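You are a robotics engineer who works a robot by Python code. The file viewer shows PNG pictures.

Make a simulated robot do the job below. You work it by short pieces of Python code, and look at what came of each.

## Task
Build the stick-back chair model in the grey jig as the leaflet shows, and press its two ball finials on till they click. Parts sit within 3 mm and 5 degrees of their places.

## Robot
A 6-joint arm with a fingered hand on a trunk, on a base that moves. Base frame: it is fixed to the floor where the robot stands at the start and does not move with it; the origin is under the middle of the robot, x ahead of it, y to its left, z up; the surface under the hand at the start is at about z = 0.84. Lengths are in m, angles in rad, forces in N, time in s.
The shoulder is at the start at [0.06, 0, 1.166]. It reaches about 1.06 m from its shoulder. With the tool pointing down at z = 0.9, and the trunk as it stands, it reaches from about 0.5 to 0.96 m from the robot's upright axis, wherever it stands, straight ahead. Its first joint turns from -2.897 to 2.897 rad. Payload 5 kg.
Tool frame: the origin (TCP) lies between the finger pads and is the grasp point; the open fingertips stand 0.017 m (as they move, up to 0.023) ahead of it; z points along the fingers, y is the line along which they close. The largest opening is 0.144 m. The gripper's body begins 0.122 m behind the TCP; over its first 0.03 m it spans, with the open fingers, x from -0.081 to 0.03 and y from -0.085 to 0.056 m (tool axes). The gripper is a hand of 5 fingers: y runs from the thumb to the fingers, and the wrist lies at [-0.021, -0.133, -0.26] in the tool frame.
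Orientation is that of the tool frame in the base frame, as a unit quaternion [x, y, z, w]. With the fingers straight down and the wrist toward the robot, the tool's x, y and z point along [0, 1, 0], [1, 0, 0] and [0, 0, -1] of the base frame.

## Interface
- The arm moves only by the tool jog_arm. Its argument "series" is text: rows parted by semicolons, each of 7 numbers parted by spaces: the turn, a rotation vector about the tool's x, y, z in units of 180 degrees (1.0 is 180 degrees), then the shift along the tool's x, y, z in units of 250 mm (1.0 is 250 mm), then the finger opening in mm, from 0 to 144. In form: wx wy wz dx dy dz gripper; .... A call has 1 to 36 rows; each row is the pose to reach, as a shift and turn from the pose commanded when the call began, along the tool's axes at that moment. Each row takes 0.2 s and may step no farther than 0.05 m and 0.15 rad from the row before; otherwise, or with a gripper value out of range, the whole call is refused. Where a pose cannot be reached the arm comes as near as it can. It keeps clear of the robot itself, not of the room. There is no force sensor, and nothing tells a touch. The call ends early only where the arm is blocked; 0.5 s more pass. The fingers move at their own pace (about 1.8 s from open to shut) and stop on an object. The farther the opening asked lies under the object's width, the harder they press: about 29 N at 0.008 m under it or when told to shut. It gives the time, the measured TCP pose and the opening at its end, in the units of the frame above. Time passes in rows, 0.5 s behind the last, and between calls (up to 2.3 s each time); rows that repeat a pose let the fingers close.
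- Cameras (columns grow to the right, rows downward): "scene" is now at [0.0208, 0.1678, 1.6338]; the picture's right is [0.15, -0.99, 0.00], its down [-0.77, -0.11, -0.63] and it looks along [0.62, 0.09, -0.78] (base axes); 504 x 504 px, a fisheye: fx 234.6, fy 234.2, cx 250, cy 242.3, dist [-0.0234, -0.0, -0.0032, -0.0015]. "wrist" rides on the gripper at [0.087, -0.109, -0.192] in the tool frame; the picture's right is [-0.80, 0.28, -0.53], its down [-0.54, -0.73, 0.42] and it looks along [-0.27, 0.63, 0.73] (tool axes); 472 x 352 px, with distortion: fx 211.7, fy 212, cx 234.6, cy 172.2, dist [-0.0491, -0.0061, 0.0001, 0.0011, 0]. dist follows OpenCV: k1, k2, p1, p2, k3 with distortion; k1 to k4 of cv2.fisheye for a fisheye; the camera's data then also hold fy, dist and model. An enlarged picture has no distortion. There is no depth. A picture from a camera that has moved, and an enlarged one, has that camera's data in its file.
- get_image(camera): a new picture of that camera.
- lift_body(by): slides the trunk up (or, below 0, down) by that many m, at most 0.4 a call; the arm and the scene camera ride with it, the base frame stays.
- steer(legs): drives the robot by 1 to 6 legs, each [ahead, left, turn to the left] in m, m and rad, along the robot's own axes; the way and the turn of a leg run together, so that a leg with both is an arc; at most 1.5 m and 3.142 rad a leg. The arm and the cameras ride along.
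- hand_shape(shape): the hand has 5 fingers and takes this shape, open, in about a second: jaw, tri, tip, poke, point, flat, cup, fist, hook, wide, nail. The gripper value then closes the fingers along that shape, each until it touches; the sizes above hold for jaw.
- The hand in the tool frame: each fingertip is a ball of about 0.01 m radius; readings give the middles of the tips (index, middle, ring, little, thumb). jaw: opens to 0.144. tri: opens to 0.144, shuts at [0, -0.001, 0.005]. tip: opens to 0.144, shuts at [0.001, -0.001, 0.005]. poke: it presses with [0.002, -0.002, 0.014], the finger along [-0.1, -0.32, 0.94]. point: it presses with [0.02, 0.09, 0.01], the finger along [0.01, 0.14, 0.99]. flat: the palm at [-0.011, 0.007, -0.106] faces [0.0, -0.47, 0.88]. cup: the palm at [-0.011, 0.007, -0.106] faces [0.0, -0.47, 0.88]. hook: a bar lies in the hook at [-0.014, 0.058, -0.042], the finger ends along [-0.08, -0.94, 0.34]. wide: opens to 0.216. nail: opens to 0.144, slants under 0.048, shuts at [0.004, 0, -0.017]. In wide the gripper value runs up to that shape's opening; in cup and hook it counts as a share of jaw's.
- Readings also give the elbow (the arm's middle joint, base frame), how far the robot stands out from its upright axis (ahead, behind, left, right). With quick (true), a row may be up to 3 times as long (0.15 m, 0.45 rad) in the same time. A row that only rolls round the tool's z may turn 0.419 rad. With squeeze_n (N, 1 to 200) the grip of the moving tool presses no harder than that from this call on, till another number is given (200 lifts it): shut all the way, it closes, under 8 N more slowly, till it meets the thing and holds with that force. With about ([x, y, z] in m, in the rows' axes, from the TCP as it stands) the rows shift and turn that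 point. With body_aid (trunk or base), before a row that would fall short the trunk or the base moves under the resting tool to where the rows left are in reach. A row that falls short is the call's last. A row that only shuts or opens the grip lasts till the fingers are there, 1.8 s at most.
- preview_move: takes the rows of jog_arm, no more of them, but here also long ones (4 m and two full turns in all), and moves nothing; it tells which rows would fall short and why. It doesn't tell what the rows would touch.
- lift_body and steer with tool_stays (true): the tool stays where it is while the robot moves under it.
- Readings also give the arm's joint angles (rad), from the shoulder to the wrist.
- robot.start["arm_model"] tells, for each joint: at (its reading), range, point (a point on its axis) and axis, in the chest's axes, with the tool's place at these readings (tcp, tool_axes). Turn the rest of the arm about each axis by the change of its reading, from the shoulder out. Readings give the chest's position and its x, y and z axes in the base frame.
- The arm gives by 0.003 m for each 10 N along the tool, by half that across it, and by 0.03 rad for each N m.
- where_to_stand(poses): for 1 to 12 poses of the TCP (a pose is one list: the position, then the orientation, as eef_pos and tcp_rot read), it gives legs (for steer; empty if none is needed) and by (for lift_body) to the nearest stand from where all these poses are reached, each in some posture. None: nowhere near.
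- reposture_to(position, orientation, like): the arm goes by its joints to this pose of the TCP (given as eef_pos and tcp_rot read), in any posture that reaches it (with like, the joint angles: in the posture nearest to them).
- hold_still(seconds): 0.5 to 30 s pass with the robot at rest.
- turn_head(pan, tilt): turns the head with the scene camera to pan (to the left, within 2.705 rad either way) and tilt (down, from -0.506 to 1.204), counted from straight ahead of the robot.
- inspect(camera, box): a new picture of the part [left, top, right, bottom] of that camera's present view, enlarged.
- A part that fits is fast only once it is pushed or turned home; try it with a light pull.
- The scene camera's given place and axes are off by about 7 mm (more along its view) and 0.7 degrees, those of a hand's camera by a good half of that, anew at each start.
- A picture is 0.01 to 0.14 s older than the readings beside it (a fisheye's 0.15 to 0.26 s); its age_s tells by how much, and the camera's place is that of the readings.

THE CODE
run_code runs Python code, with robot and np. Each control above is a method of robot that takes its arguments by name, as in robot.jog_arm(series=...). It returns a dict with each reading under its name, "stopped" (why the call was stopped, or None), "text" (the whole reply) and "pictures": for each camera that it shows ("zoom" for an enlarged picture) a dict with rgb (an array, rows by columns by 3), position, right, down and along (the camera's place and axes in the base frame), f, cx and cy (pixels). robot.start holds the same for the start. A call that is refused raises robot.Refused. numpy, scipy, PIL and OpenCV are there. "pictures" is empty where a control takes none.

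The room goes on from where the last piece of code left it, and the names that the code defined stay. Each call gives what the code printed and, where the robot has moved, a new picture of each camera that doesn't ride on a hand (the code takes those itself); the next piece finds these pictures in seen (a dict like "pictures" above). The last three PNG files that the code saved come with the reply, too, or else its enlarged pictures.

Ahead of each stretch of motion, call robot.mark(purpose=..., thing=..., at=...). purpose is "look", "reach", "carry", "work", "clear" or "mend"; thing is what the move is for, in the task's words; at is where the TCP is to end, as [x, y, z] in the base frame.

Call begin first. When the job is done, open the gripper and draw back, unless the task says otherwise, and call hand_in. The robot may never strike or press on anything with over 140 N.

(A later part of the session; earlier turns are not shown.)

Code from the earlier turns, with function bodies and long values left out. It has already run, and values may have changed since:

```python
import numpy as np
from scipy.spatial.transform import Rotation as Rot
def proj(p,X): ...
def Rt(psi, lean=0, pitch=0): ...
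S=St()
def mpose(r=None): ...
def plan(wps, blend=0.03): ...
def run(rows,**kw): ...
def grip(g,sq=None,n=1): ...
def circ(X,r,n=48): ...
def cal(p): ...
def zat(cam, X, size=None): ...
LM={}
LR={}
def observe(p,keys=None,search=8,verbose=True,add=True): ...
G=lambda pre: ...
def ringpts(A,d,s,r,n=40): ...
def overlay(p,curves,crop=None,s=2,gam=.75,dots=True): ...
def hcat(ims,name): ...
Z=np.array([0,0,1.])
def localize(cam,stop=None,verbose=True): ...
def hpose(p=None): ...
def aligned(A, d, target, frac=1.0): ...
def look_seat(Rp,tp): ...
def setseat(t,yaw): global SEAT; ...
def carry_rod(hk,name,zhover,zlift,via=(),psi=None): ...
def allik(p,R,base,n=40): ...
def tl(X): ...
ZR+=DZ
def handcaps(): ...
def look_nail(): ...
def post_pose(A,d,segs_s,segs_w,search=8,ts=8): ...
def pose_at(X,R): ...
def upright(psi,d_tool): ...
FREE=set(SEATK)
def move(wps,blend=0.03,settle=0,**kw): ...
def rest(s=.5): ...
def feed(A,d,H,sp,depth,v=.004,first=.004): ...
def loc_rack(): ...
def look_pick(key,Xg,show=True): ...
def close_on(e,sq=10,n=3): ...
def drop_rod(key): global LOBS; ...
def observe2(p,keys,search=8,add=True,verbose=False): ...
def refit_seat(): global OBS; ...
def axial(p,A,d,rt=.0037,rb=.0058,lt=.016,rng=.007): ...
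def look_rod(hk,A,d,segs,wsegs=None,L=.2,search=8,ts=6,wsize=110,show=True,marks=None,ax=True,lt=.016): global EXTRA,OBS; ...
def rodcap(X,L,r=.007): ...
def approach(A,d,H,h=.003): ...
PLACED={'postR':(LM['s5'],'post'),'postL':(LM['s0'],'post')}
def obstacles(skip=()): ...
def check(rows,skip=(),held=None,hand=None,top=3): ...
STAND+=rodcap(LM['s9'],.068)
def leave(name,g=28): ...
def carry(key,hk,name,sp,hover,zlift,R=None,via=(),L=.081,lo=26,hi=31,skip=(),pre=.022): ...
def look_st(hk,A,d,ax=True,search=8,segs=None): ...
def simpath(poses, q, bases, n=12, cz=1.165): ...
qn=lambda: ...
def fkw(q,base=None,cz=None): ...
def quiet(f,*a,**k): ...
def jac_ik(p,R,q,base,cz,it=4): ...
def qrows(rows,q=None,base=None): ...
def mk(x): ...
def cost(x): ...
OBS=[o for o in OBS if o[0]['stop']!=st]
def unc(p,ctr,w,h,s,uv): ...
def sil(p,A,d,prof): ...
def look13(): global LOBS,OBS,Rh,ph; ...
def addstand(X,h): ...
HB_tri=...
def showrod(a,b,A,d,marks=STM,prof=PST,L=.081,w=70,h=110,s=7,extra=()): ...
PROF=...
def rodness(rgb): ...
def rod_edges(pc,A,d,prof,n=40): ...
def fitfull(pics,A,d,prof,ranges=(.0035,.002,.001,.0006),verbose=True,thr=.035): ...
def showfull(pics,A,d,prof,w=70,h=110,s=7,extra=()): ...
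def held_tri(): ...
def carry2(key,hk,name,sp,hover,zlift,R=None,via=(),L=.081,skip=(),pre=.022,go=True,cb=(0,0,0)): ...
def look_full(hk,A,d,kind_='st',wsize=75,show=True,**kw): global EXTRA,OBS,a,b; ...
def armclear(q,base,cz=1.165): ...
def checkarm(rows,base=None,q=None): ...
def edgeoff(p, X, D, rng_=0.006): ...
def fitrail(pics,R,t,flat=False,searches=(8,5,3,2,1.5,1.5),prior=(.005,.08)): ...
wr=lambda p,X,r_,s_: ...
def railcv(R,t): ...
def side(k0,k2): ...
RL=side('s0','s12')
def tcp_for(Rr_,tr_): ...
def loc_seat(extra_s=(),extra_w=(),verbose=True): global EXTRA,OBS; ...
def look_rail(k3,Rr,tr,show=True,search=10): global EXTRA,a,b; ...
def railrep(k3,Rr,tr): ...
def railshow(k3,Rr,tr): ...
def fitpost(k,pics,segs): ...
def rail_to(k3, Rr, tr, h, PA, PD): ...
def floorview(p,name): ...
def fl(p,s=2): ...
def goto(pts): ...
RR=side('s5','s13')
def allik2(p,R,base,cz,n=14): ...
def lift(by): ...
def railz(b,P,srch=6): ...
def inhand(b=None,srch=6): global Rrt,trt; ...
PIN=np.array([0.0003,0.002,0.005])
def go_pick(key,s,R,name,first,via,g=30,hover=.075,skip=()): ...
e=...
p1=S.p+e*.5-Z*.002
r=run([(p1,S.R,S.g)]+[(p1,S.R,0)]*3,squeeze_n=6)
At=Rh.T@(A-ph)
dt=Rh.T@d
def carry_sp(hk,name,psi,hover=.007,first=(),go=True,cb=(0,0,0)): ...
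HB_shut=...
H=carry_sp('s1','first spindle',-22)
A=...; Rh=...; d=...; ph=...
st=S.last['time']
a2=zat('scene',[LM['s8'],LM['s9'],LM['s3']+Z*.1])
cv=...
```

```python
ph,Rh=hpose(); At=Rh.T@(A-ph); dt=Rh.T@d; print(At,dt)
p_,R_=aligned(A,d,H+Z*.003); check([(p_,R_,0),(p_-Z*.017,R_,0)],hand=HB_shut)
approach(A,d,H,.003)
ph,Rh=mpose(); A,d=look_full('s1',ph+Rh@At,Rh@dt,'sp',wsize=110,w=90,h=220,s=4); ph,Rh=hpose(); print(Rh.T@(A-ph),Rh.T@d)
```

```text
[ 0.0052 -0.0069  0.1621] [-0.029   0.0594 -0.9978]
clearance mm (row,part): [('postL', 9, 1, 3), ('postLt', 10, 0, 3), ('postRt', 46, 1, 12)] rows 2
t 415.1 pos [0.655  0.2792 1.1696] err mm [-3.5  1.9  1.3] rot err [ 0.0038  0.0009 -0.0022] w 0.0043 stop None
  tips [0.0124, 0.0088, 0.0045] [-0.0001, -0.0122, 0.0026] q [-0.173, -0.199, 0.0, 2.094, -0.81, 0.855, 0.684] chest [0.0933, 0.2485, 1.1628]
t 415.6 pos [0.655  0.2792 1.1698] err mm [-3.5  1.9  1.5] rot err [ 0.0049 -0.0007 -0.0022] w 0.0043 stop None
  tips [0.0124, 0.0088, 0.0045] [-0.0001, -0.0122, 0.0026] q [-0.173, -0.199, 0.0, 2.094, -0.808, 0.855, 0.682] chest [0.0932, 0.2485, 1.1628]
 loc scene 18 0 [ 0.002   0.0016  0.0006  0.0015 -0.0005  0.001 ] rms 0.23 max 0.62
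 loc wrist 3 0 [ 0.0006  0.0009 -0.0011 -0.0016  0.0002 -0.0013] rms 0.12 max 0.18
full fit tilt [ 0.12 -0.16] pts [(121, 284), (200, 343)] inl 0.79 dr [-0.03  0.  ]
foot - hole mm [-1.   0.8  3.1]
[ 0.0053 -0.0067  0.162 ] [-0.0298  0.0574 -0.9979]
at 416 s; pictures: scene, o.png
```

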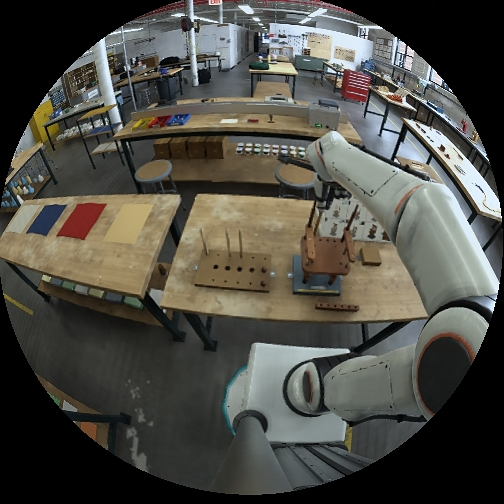

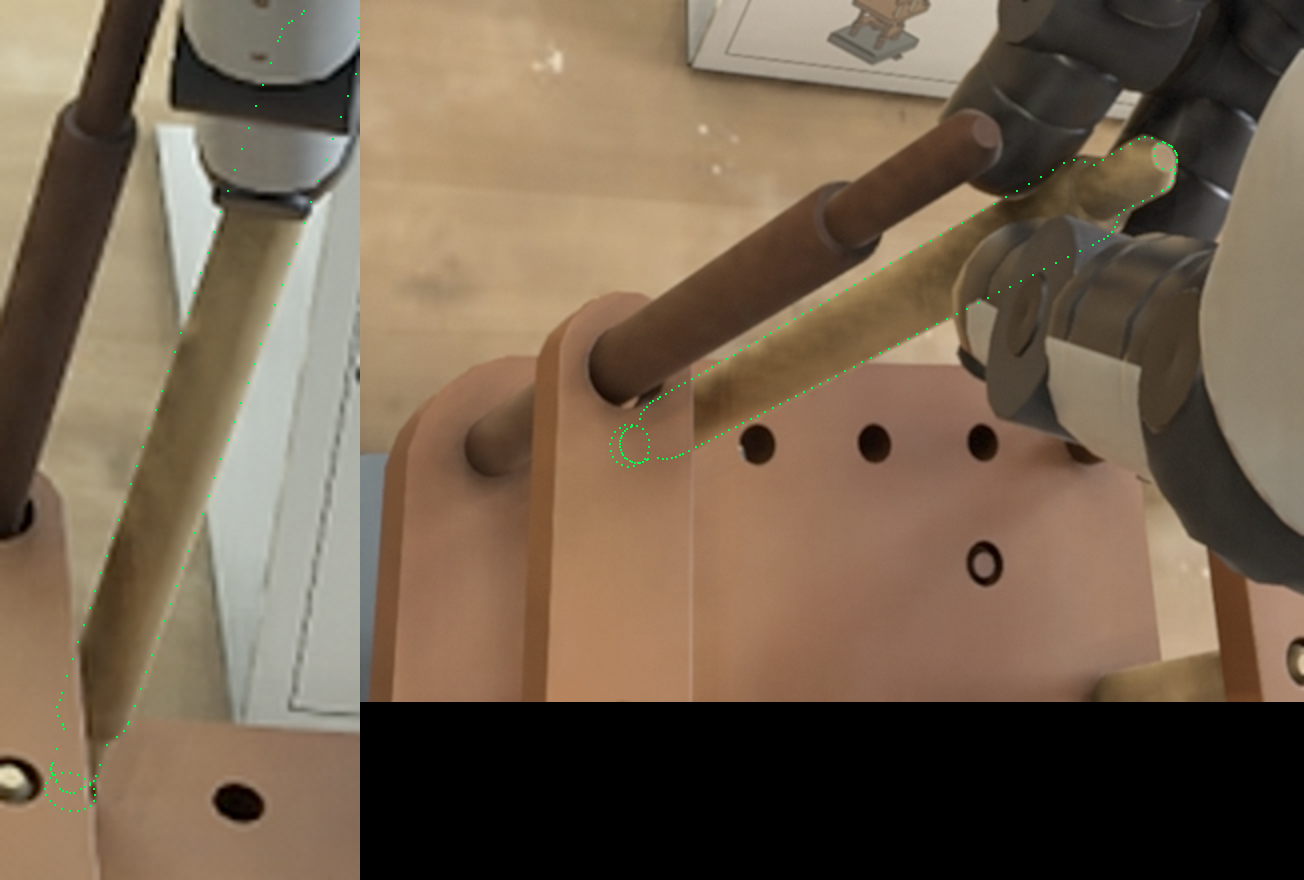

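```python
At=Rh.T@(A-ph); dt=Rh.T@d; p1=S.p+[.0002,-.0005,0]
move([dict(p=p1-Z*.002,v=.002,b=0),dict(p=p1-Z*.0095,v=.003)]); rest()
ph,Rh=mpose(); A,d=look_full('s1',ph+Rh@At,Rh@dt,'sp',wsize=110,w=90,h=220,s=4); ph,Rh=hpose(); print(Rh.T@(A-ph),Rh.T@d)
```

```text
t 416.7 pos [0.656  0.2782 1.163 ] err mm [-2.7  1.4  4.2] rot err [ 0.0049 -0.0007 -0.0022] w 0.004 stop None
  tips [0.0124, 0.0088, 0.0045] [-0.0009, -0.0117, 0.0034] q [-0.171, -0.194, 0.0, 2.108, -0.815, 0.833, 0.707] chest [0.093, 0.2485, 1.1629]
t 417.3 pos [0.656  0.2782 1.163 ] err mm [-2.7  1.4  4.2] rot err [ 0.0027 -0.0046 -0.0021] w 0.004 stop None
  tips [0.0124, 0.0088, 0.0045] [-0.0009, -0.0117, 0.0034] q [-0.171, -0.194, 0.0, 2.108, -0.815, 0.833, 0.707] chest [0.093, 0.2485, 1.1628]
 loc scene 18 0 [ 0.0023  0.0031  0.0006  0.0025 -0.0012 -0.0003] rms 0.31 max 0.96
 loc wrist 2 0 [-0.0004  0.0012  0.     -0.0007 -0.0009 -0.0017] rms 0.14 max 0.2
full fit tilt [-1.17  2.35] pts [(164, 278), (182, 329)] inl 0.78 dr [-0.03  0.02]
foot - hole mm [ 3.1 -6.4 -2.5]
[ 0.0003 -0.001   0.161 ] [ 0.0025  0.0222 -0.9998]
at 417 s; pictures: scene, o.png
```

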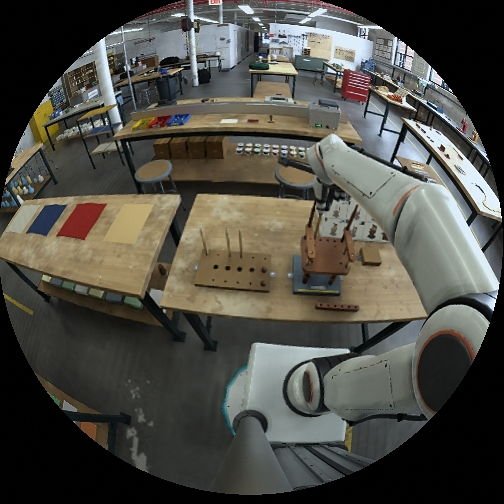

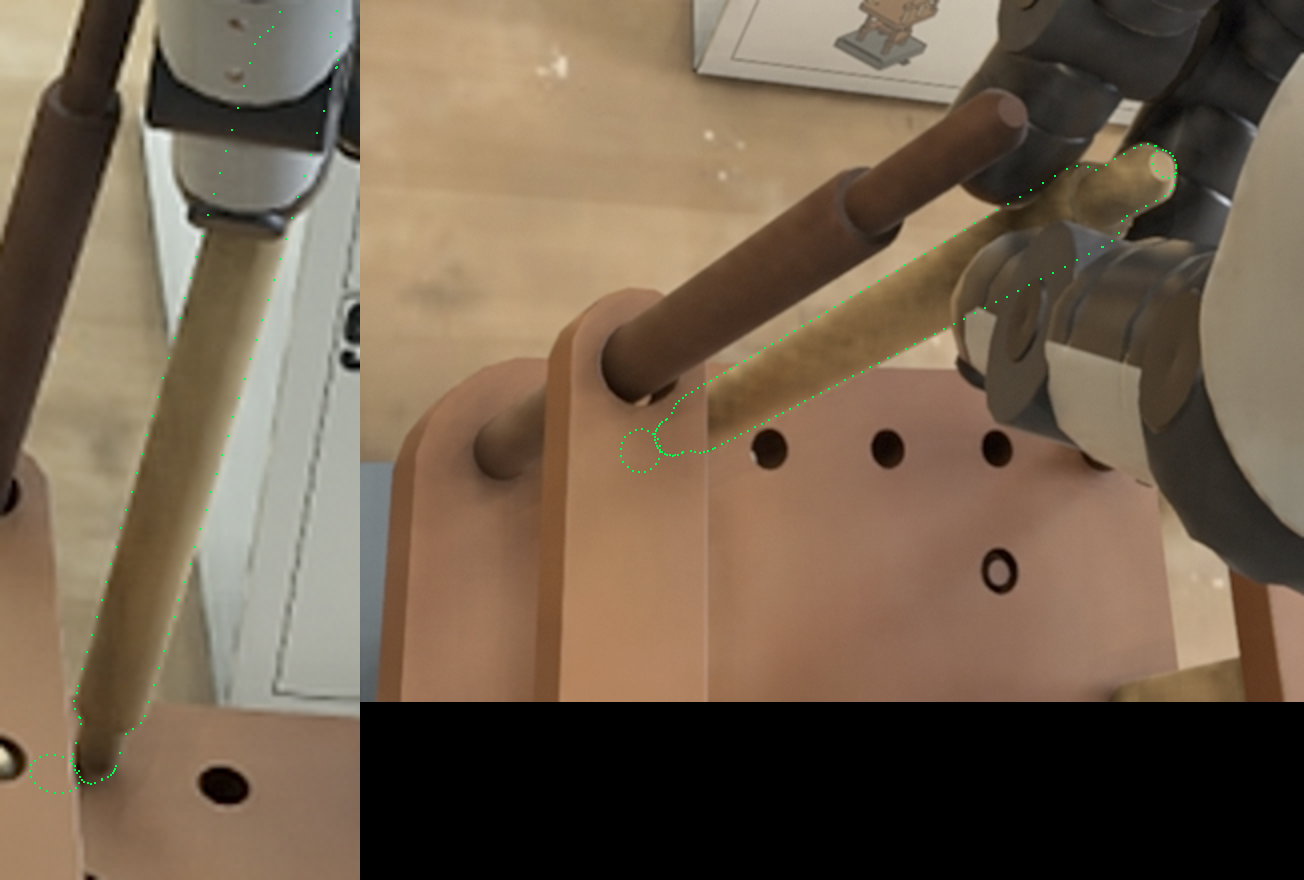

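```python
st=S.last['time']; OBS=[o for o in OBS if not(o[0]['stop']==st and o[0]['cam']=='scene')]
for X in (G('c'),G('r')): observe(zat('scene',X),[k for k in LM if k[0] in 'cr'],search=6,verbose=False)
localize('scene')
def chaircv(): return railcv(RR,LM['s9']+Z*.0665)+railcv(RL,LM['s8']+Z*.0665)+[ringpts(LM[k],Z,s,r_,16) for k in('s0','s5') for s,r_ in [(.149,.0058),(.185,.0018)]]+[circ(LM[k],LR[k],16) for k in ('s1','s2','s3','s4','s6','s7','s10','s11')]
a2=zat('scene',[LM['s8'],LM['s9'],LM['s3']+Z*.1]); observe2(a2,['s2','s3','s4','s7','s10','s11'],5,add=False,verbose=True)
hcat([overlay(a2,chaircv(),([LM['s8'],LM['s9'],LM['s3']+Z*.1],420,420),3)],'o.png')
```

```text
loc scene 10 0 [ 0.0001  0.0001 -0.0005 -0.0004  0.0006 -0.    ] rms 0.12 max 0.38
scene [('s2', [-0.32, -1.0], 8.22, 1.0), ('s3', [-0.19, -0.73], 8.23, 1.0), ('s4', [-0.21, -0.72], 8.27, 1.0), ('s7', [-0.4, -0.73], 9.62, 1.0), ('s10', [-0.94, -1.75], 9.62, 1.0), ('s11', [-0.76, -1.36], 9.58, 1.0)]
at 417 s; pictures: o.png
```

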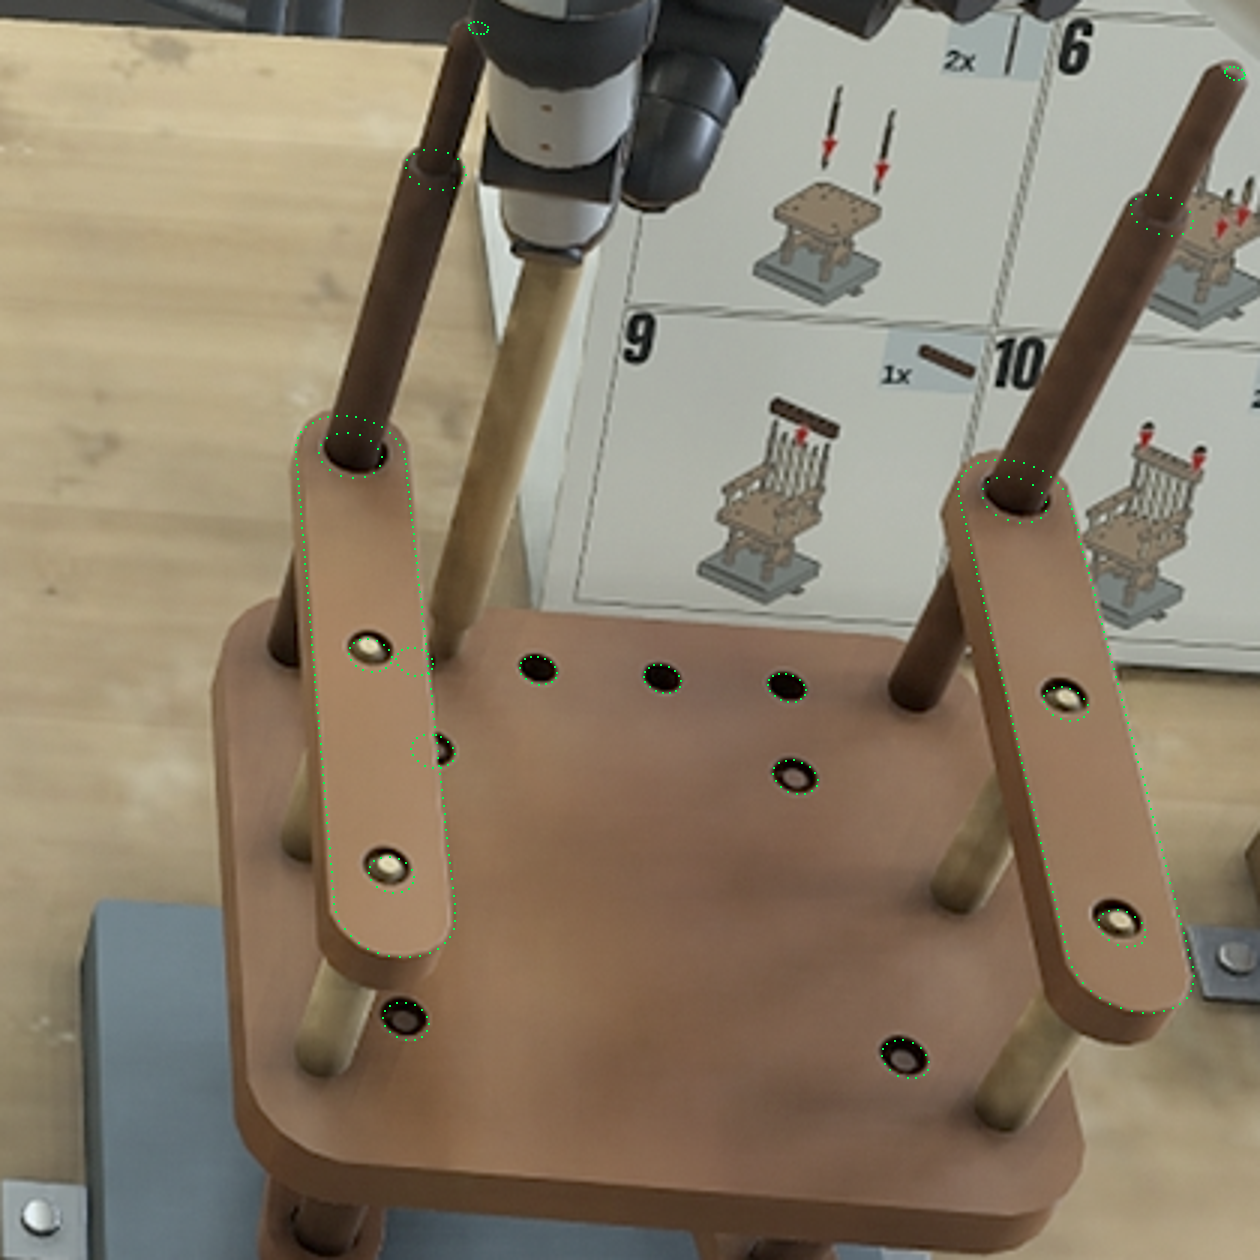

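```python
robot.mark(purpose='mend',thing='first spindle',at=list(H+Z*.146))
At=Rh.T@(A-ph); dt=Rh.T@d
p_,R_=aligned(A,d,np.r_[H[:2],A[2]]); move([dict(p=S.p+Z*.005,v=.004,b=.001),dict(p=p_+Z*.005,R=R_,v=.005)]); rest()
ph,Rh=mpose(); A,d=look_full('s1',ph+Rh@At,Rh@dt,'sp',wsize=110,w=90,h=220,s=4); ph,Rh=hpose(); print(Rh.T@(A-ph),Rh.T@d)
```

```text
t 418.6 pos [0.6569 0.2773 1.1645] err mm [-2.   0.7  0.4] rot err [ 0.0009 -0.0009 -0.0048] w 0.0023 stop None
  tips [0.0112, 0.0098, 0.0056] [-0.0004, -0.013, 0.004] q [-0.141, -0.188, 0.0, 2.087, -0.73, 0.838, 0.627] chest [0.0933, 0.2484, 1.1628]
t 419.1 pos [0.6568 0.2773 1.1645] err mm [-2.1  0.7  0.4] rot err [ 0.0009 -0.0009 -0.0059] w 0.0023 stop None
  tips [0.0112, 0.0098, 0.0056] [-0.0004, -0.013, 0.004] q [-0.141, -0.188, 0.0, 2.087, -0.731, 0.838, 0.628] chest [0.0932, 0.2485, 1.1628]
 loc scene 18 0 [ 0.0024  0.0016  0.0005  0.0013 -0.0012  0.0004] rms 0.25 max 0.72
 loc wrist 2 0 [-0.0008  0.001  -0.0006 -0.0012 -0.0012 -0.0015] rms 0.15 max 0.26
full fit tilt [ 1.42 -0.1 ] pts [(127, 284), (192, 338)] inl 0.85 dr [-0.03 -0.  ]
foot - hole mm [-4.1 -0.4 -0.4]
[-0.0002 -0.0054  0.1613] [ 0.0083  0.0486 -0.9988]
at 419 s; pictures: scene, o.png
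```

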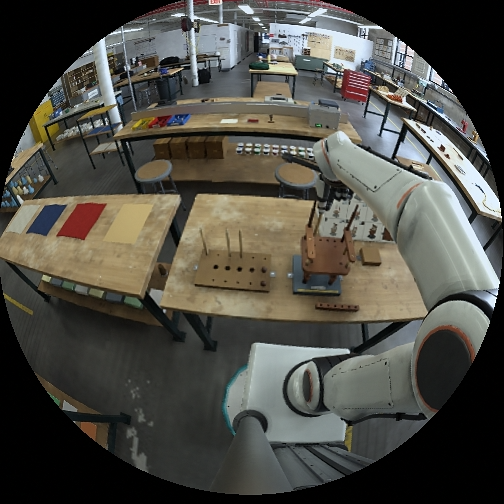

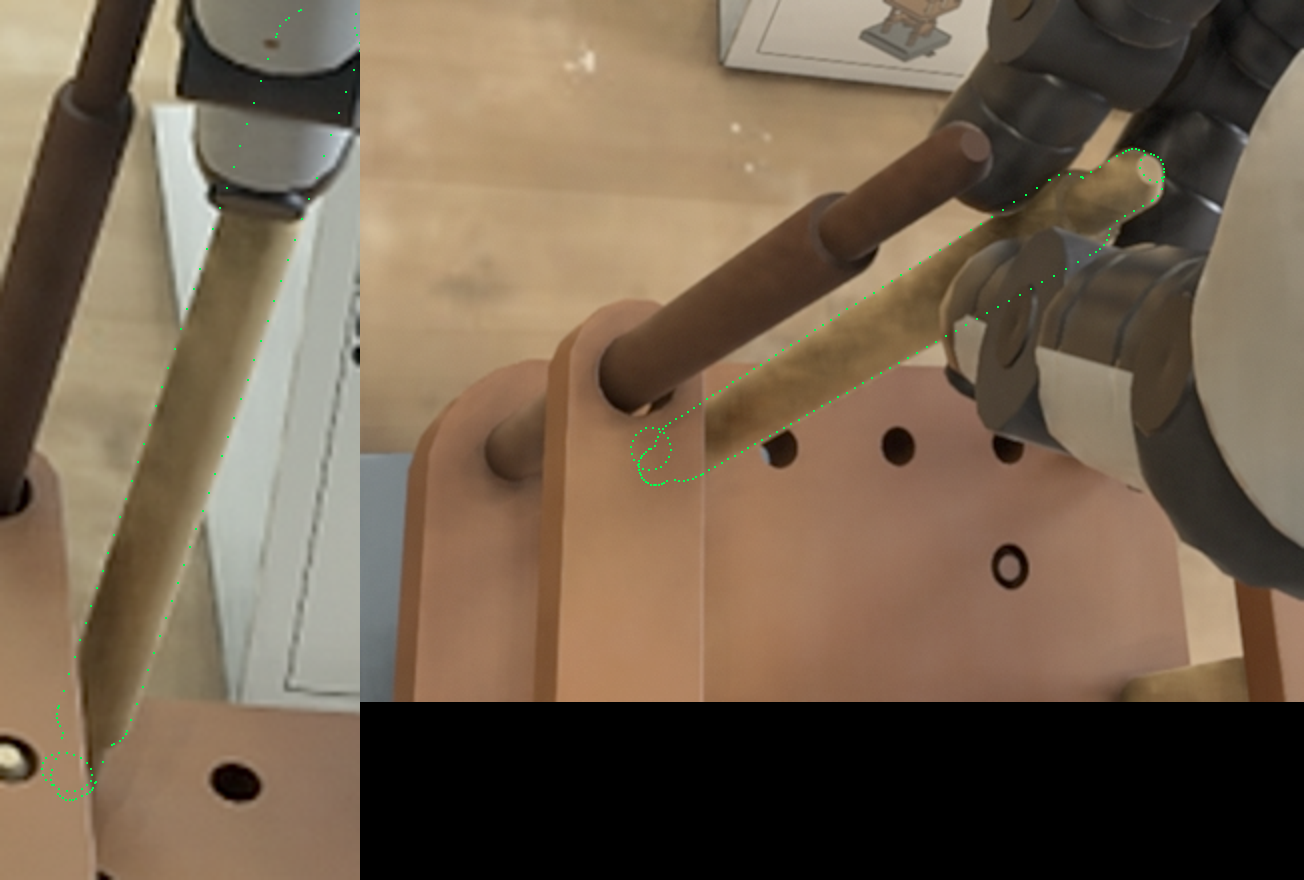

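```python
At=Rh.T@(A-ph); dt=Rh.T@d
move([dict(p=S.p-(A-H)*[1,1,0]+Z*.0007,v=.003)]); rest()
ph,Rh=mpose(); A,d=look_full('s1',ph+Rh@At,Rh@dt,'sp',wsize=110,w=90,h=220,s=4); ph,Rh=hpose(); print(Rh.T@(A-ph),Rh.T@d)
```

```text
t 419.9 pos [0.6599 0.2768 1.1663] err mm [-3.  -0.1  1.5] rot err [ 0.0009 -0.0009 -0.0048] w 0.0023 stop None
  tips [0.0112, 0.0098, 0.0056] [-0.0004, -0.013, 0.004] q [-0.141, -0.178, 0.0, 2.075, -0.731, 0.838, 0.628] chest [0.0933, 0.2485, 1.1628]
t 420.4 pos [0.6598 0.2767 1.1662] err mm [-3.1 -0.2  1.4] rot err [ 0.0009 -0.0009 -0.0059] w 0.0023 stop None
  tips [0.0112, 0.0098, 0.0056] [-0.0004, -0.013, 0.004] q [-0.141, -0.178, 0.0, 2.077, -0.731, 0.838, 0.63] chest [0.0933, 0.2485, 1.1628]
 loc scene 18 0 [ 0.0024  0.0017  0.0005  0.0012 -0.0011  0.0004] rms 0.25 max 0.71
 loc wrist 2 0 [ 0.0001  0.001  -0.0004 -0.0011 -0.0002 -0.0012] rms 0.09 max 0.15
full fit tilt [ 1.01 -0.02] pts [(136, 284), (190, 336)] inl 0.79 dr [-0.03  0.03]
foot - hole mm [ 0.7  0.1 -0.7]
[-0.0002 -0.0044  0.1622] [ 0.0057  0.0425 -0.9991]
at 420 s; pictures: scene, o.png
```

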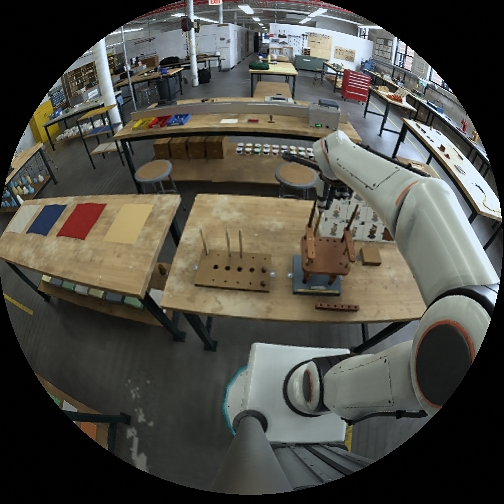

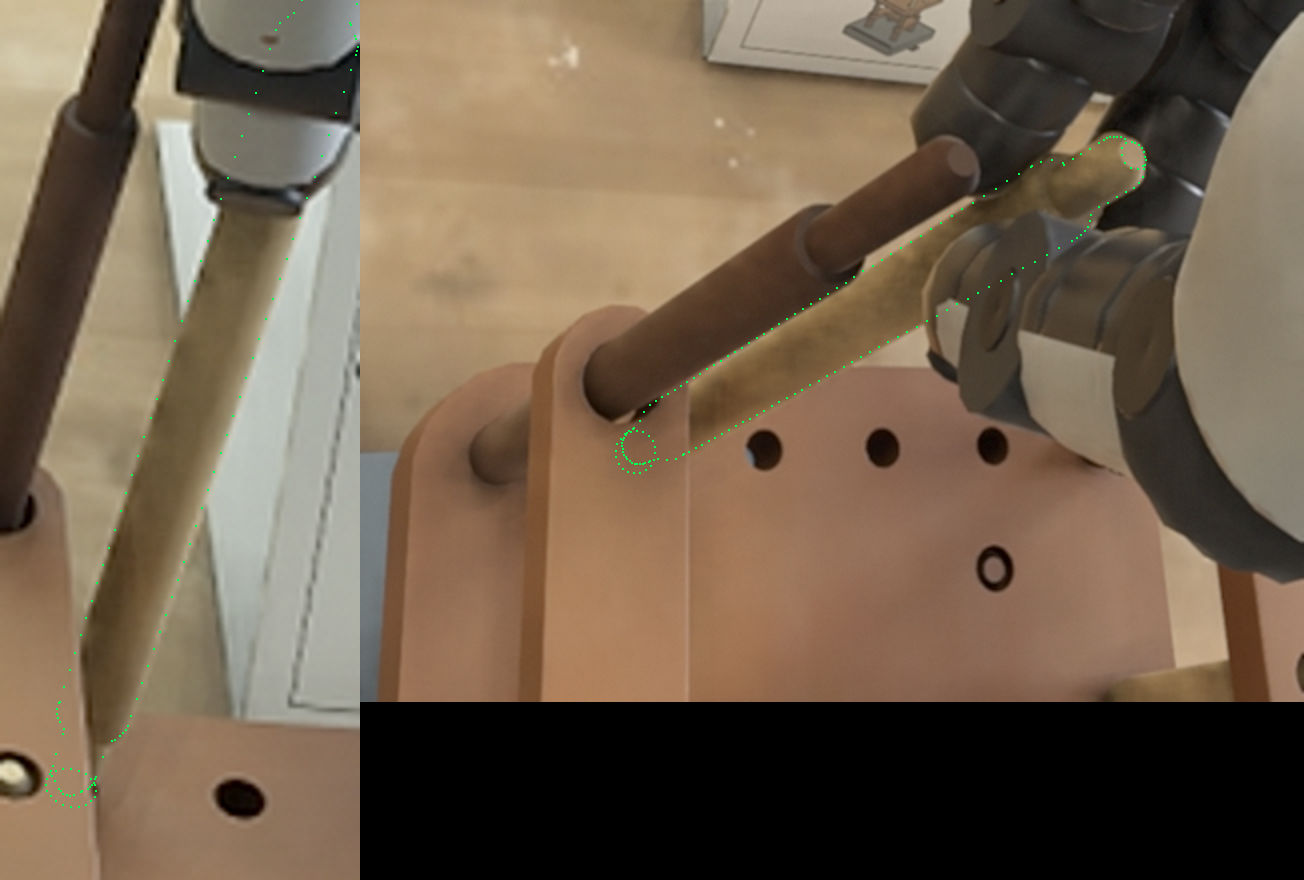

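```python
robot.mark(purpose='carry',thing='first spindle',at=list(H+Z*.146))
At=Rh.T@(A-ph); dt=Rh.T@d; p1=S.p+[-.0007,0,0]
run([(p1-Z*.004,S.R,0),(p1-Z*.008,S.R,0)]); rest()
ph,Rh=mpose(); A,d=look_full('s1',ph+Rh@At,Rh@dt,'sp',wsize=110,w=90,h=220,s=4); ph,Rh=hpose(); print(Rh.T@(A-ph),Rh.T@d)
```

```text
t 421.3 pos [0.6602 0.2781 1.1581] err mm [-2.   1.2  1.3] rot err [ 0.0009 -0.0009 -0.0048] w 0.0023 stop None
  tips [0.0112, 0.0098, 0.0056] [-0.0004, -0.013, 0.004] q [-0.143, -0.176, 0.0, 2.093, -0.738, 0.819, 0.649] chest [0.0933, 0.2485, 1.1628]
t 421.8 pos [0.6602 0.2782 1.1583] err mm [-2.   1.3  1.5] rot err [ 0.0009 -0.0009 -0.0059] w 0.0023 stop None
  tips [0.0112, 0.0098, 0.0056] [-0.0004, -0.013, 0.004] q [-0.143, -0.176, 0.0, 2.093, -0.738, 0.819, 0.651] chest [0.0933, 0.2485, 1.1628]
 loc scene 18 0 [ 0.0022  0.0016  0.0006  0.0012 -0.0009  0.0006] rms 0.24 max 0.67
 loc wrist 3 0 [-0.0016  0.0006 -0.0004 -0.0008 -0.0016 -0.0001] rms 0.08 max 0.15
full fit tilt [0.5  0.07] pts [(125, 279), (173, 332)] inl 0.75 dr [-0.03  0.04]
foot - hole mm [ 1.2 -0.1 -7.8]
[ 0.0002 -0.0026  0.1617] [ 0.0044  0.0312 -0.9995]
at 422 s; pictures: scene, o.png
```

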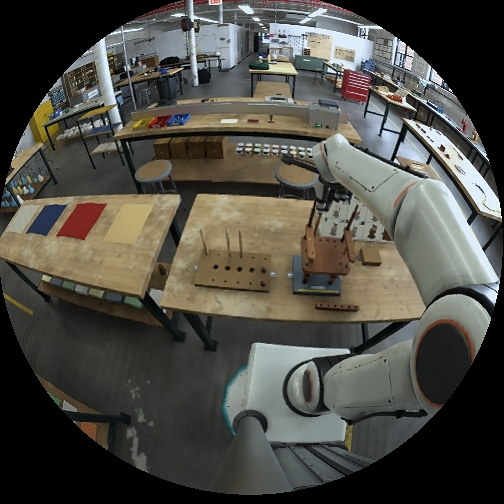

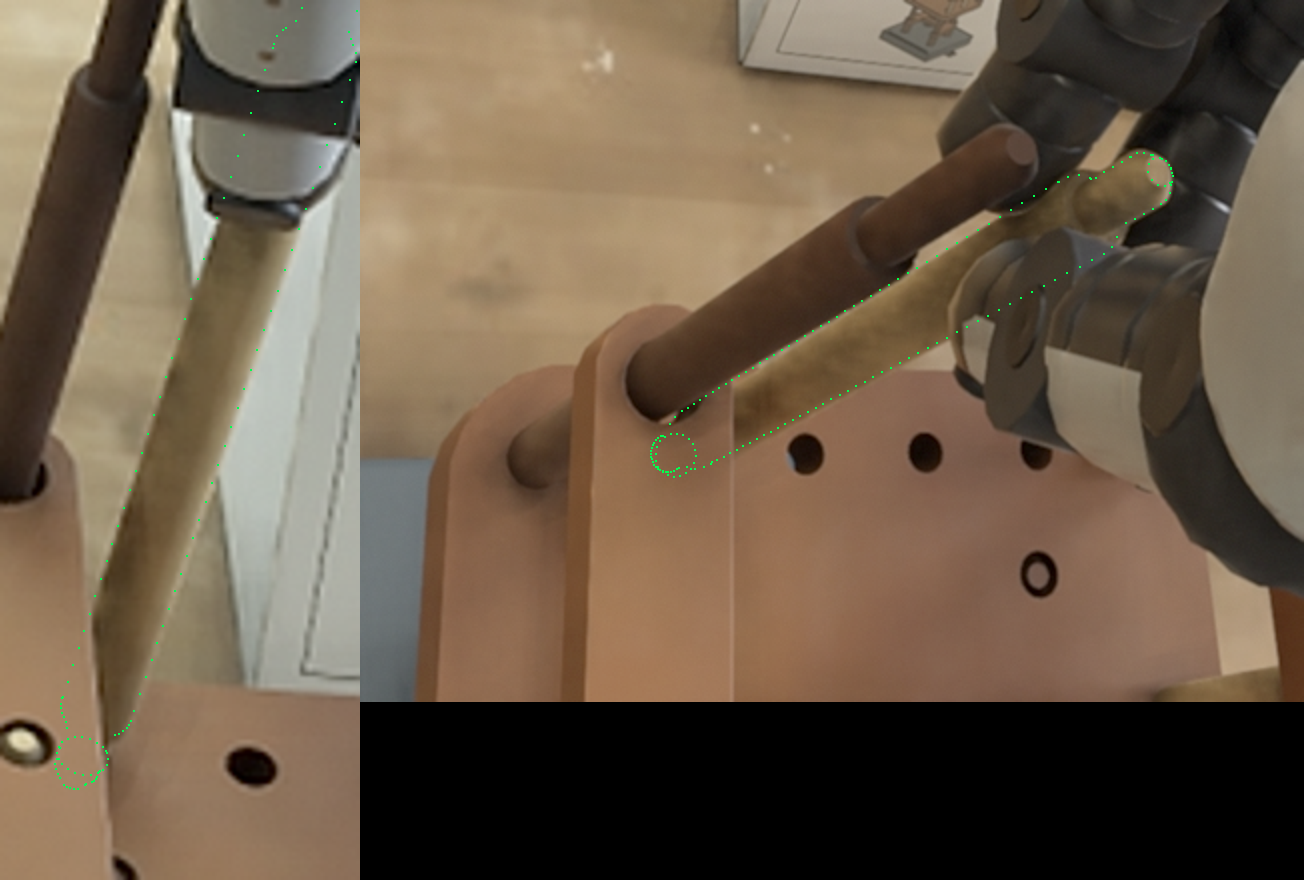

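```python
move([dict(p=S.p+[-.0016,-.0003,-.008],v=.004)])
robot.mark(purpose='clear',thing='first spindle',at=list(S.p+Z*.06)); grip(26,n=1)
FREE.discard('s1'); addstand(LM['s1'],.166)
S.p=mpose()[0]-[0,.001,.001]; RS2=Rt(-20); SPH=.1405
Xg=go_pick('sp1',SPH,RS2,'second spindle',[dict(p=S.p+Z*.07,v=.022,b=.018)],[dict(p=[.645,.42,1.225],g=30,b=.06)])
PLACED['spA']=(LM['s1'].copy(),'sp')
if Xg is not None: EXTRA=list(STAND); e=look_pick('sp1',Xg)
```

```text
t 422.7 pos [0.6586 0.2779 1.1506] err mm [-2.   1.3  1.8] rot err [ 0.0009 -0.0009 -0.0059] w 0.0027 stop None
  tips [0.0112, 0.0098, 0.0056] [0.0002, -0.0118, 0.0034] q [-0.141, -0.173, 0.0, 2.11, -0.744, 0.798, 0.672] chest [0.0933, 0.2485, 1.1628]
t 424.4 pos [0.6585 0.2779 1.1507] err mm [-2.1  1.3  1.9] rot err [ 0.0009 -0.0009 -0.0059] w 0.025 stop None
  tips [0.0118, 0.0224, 0.0062] [-0.0008, -0.0241, 0.0047] q [-0.141, -0.175, 0.0, 2.11, -0.744, 0.798, 0.67] chest [0.0933, 0.2485, 1.1628]
clearance mm (row,part): [('postL', 12, 0, 0), ('postLt', 13, 0, 0), ('sp2', 27, 14, 0)] rows 15
arm clearance (0.12, 'postLt', 4, 0) ik err 0.0 max step 0.11 j4 1.9 2.11 min|j6| 0.8 end [-0.71  0.27  0.    1.99 -1.11  0.89  1.46]
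t 427.9 pos [0.6384 0.5428 1.006 ] err mm [-0.3  3.1  0.4] rot err [ 0.0034 -0.0049 -0.0091] w 0.0287 stop None
  tips [0.0124, 0.0253, 0.0057] [-0.0002, -0.0261, 0.0037] q [-0.71, 0.265, 0.0, 1.984, -1.112, 0.888, 1.471] chest [0.0916, 0.2501, 1.1631]
t 428.4 pos [0.6387 0.5429 1.0055] err mm [ 0.   3.2 -0.1] rot err [ 0.0034 -0.0049 -0.0091] w 0.0287 stop None
  tips [0.0124, 0.0253, 0.0057] [-0.0002, -0.0261, 0.0037] q [-0.71, 0.267, 0.0, 1.984, -1.112, 0.888, 1.471] chest [0.0916, 0.2501, 1.1631]
scene 428.4
wrist 428.4 sp1(2.8,2.1;-0.1) sp3(1.3,2.2;+0.2)
 loc scene 4 0 [ 0.0002  0.0003  0.0004 -0.0004  0.0007 -0.0004] rms 0.08 max 0.15
 loc wrist 4 2 [ 0.0006  0.001   0.0003 -0.0013  0.0002 -0.0015] rms 0.12 max 0.28
hand - cmd mm [ 0.6616  0.5286 -2.3225] [ 0.0028 -0.0075 -0.007 ]
rod - pinch mm [-0.6963 -0.5285  2.3086] tool [-0.726  -0.4543 -2.3152] | wrist line says [-1.06 -0.66  0.  ] 0.93
use [-1.0188 -0.7291  2.309 ] tool [-1.0265 -0.6867 -2.3186]
at 428 s; pictures: scene, o.png
```

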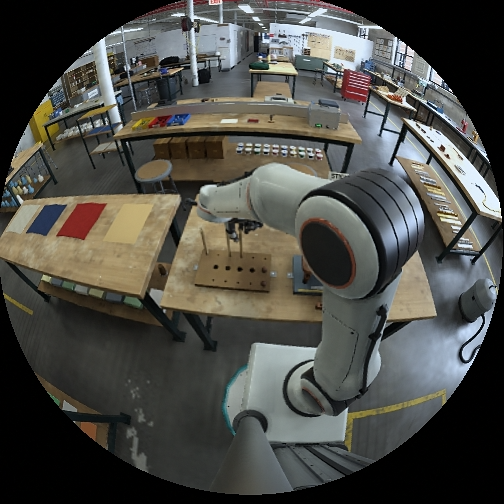

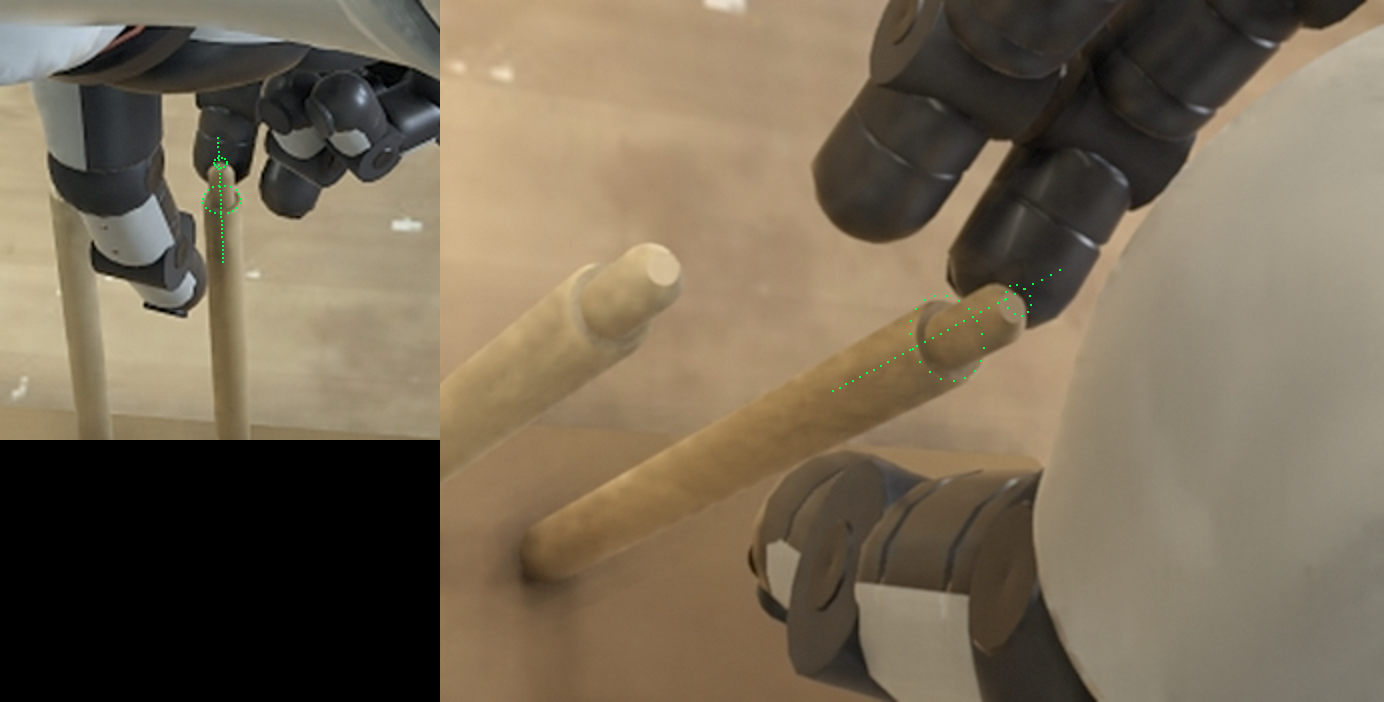

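```python
def pick_sp(key,hk,name,psi,e,dz,hover=.006):
    global At,dt,H,A,d,ph,Rh
    ph,Rh=hpose(); s0=(ph+Rh@PIN)[2]-ZR; S.p=ph.copy()
    r=grip(0,sq=6,n=3); print(np.array(r['fingertips'])[[0,1,4]],'pinch height',round(s0,4))
    if not held_tri(): return False
    At=np.array([.001,-.002,.005+s0+.016]); dt=np.array([0,.025,-1.]); dt/=np.linalg.norm(dt); drop_rod(key)
    H=carry_sp(hk,name,psi,hover,first=[dict(p=S.p+Z*.02,v=.009,b=0)])
    if H is None: return False
    if not held_tri(): return False
    return True
def meas(hk,wsize=115,**kw):
    global At,dt,A,d,ph,Rh
    ph,Rh=mpose(); A,d=look_full(hk,ph+Rh@At,Rh@dt,'sp',wsize=wsize,w=110,h=230,s=4); ph,Rh=hpose(); At=Rh.T@(A-ph); dt=Rh.T@d; print('in hand',At,dt,'err',((mpose()[0]-S.p)*1000).round(1))
_ff=fitfull
def fitfull(pics,A,d,prof,ranges=None,**kw): return _ff(pics,A,d,prof,ranges=ranges or ((.006,.0035,.002,.001,.0006) if prof[-1][0]>.1 else (.0035,.002,.001,.0006)),**kw)
if pick_sp('sp1','s2','second spindle',-20,e,0): meas('s2')
```

```text
t 431.3 pos [0.6395 0.5393 1.0052] err mm [ 0.2 -0.9  2. ] rot err [ 0.0034 -0.0049 -0.0091] w 0.0 stop None
  tips [0.0127, 0.0075, 0.0059] [-0.0004, -0.0126, 0.0043] q [-0.709, 0.264, 0.0, 1.986, -1.112, 0.888, 1.47] chest [0.0916, 0.25, 1.1631]
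[[ 0.0127  0.0075  0.0059]
 [-0.0135  0.0085  0.0066]
 [-0.0004 -0.0126  0.0043]] pinch height 0.1382
tri depth mm 20.6
clearance mm (row,part): [('seat', 3, 19, 20), ('spAt', 10, 19, 3), ('spA', 12, 19, 3), ('railL', 13, 13, 20)] rows 20
arm clearance (0.138, 'sp2t', 4, 0) ik err 0.0 max step 0.11 j4 1.73 2.09 min|j6| 0.77 end [-0.05 -0.2   0.    2.09 -0.62  0.77  0.48]
t 435.7 pos [0.6573 0.2484 1.1702] err mm [-1.8 -0.6  2.6] rot err [ 0.0058 -0.0004 -0.0018] w 0.0 stop None
  tips [0.0122, 0.0065, 0.0063] [-0.0001, -0.0119, 0.0039] q [-0.047, -0.208, 0.0, 2.093, -0.611, 0.778, 0.464] chest [0.0926, 0.2493, 1.1624]
t 436.2 pos [0.6573 0.2485 1.1706] err mm [-1.8 -0.5  3. ] rot err [ 0.0064 -0.0049 -0.0007] w 0.0 stop None
  tips [0.0122, 0.0065, 0.0063] [-0.0001, -0.0119, 0.0039] q [-0.049, -0.208, 0.0, 2.093, -0.613, 0.778, 0.466] chest [0.0925, 0.2493, 1.1624]
tri depth mm 19.4
 loc scene 16 0 [ 0.0021  0.0015  0.0004  0.0012 -0.0008  0.0006] rms 0.22 max 0.6
 loc wrist 4 0 [-0.0004 -0.0001 -0.0008 -0.0006 -0.0006 -0.0001] rms 0.12 max 0.21
full fit tilt [ 3.59 -1.73] pts [(193, 290), (239, 341)] inl 0.86 dr [-0.04  0.05]
foot - hole mm [-10.9   3.9   7.6]
in hand [ 0.0008 -0.013   0.1585] [ 0.0012  0.096  -0.9954] err [-1.8 -0.5  3. ]
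at 436 s; pictures: scene, o.png
```

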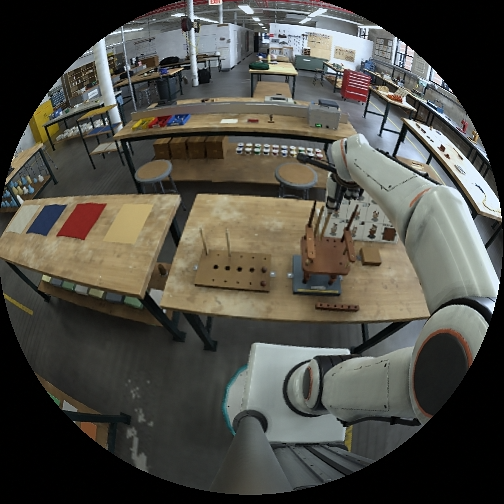

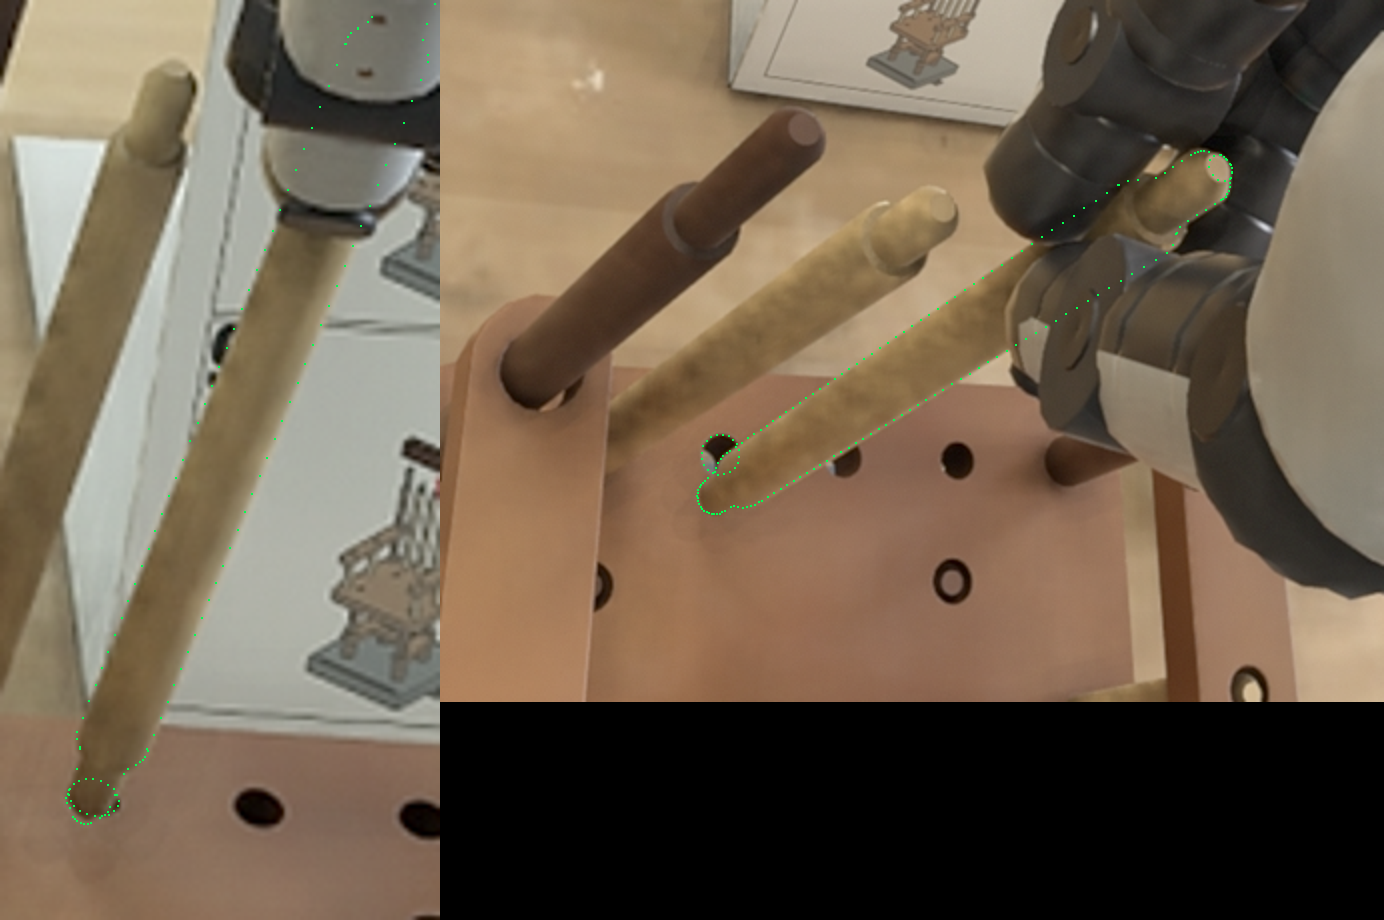

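```python
p_,R_=aligned(A,d,H+Z*.002); check([(p_,R_,0),(p_-Z*.017,R_,0)],hand=HB_shut)
approach(A,d,H,.002); meas('s2')
```

```text
clearance mm (row,part): [('spA', 8, 1, 3), ('spAt', 10, 0, 3), ('postRt', 22, 1, 12)] rows 2
t 437.5 pos [0.6587 0.2481 1.1648] err mm [-1.3 -1.7  2.5] rot err [ 0.0014 -0.0035  0.0004] w 0.0 stop None
  tips [0.0122, 0.0065, 0.0063] [-0.0001, -0.0119, 0.0039] q [-0.075, -0.237, 0.0, 2.161, -0.731, 0.696, 0.627] chest [0.0924, 0.2493, 1.1624]
t 438.0 pos [0.6588 0.248  1.165 ] err mm [-1.2 -1.8  2.7] rot err [ 0.0014 -0.0035  0.0004] w 0.0 stop None
  tips [0.0122, 0.0065, 0.0063] [-0.0001, -0.0119, 0.0039] q [-0.075, -0.237, 0.0, 2.161, -0.73, 0.696, 0.625] chest [0.0925, 0.2493, 1.1624]
 loc scene 16 0 [ 0.0021  0.0015  0.0005  0.0013 -0.0008  0.0007] rms 0.22 max 0.58
 loc wrist 5 0 [-0.0004  0.0003 -0.0009 -0.0009 -0.0007 -0.0006] rms 0.11 max 0.2
full fit tilt [0.21 0.27] pts [(177, 281), (243, 341)] inl 0.83 dr [-0.04  0.01]
foot - hole mm [ 0.7 -2.6  1.4]
in hand [ 0.0007 -0.0134  0.1591] [ 0.0006  0.1016 -0.9948] err [-1.2 -1.8  2.7]
at 438 s; pictures: scene, o.png
```

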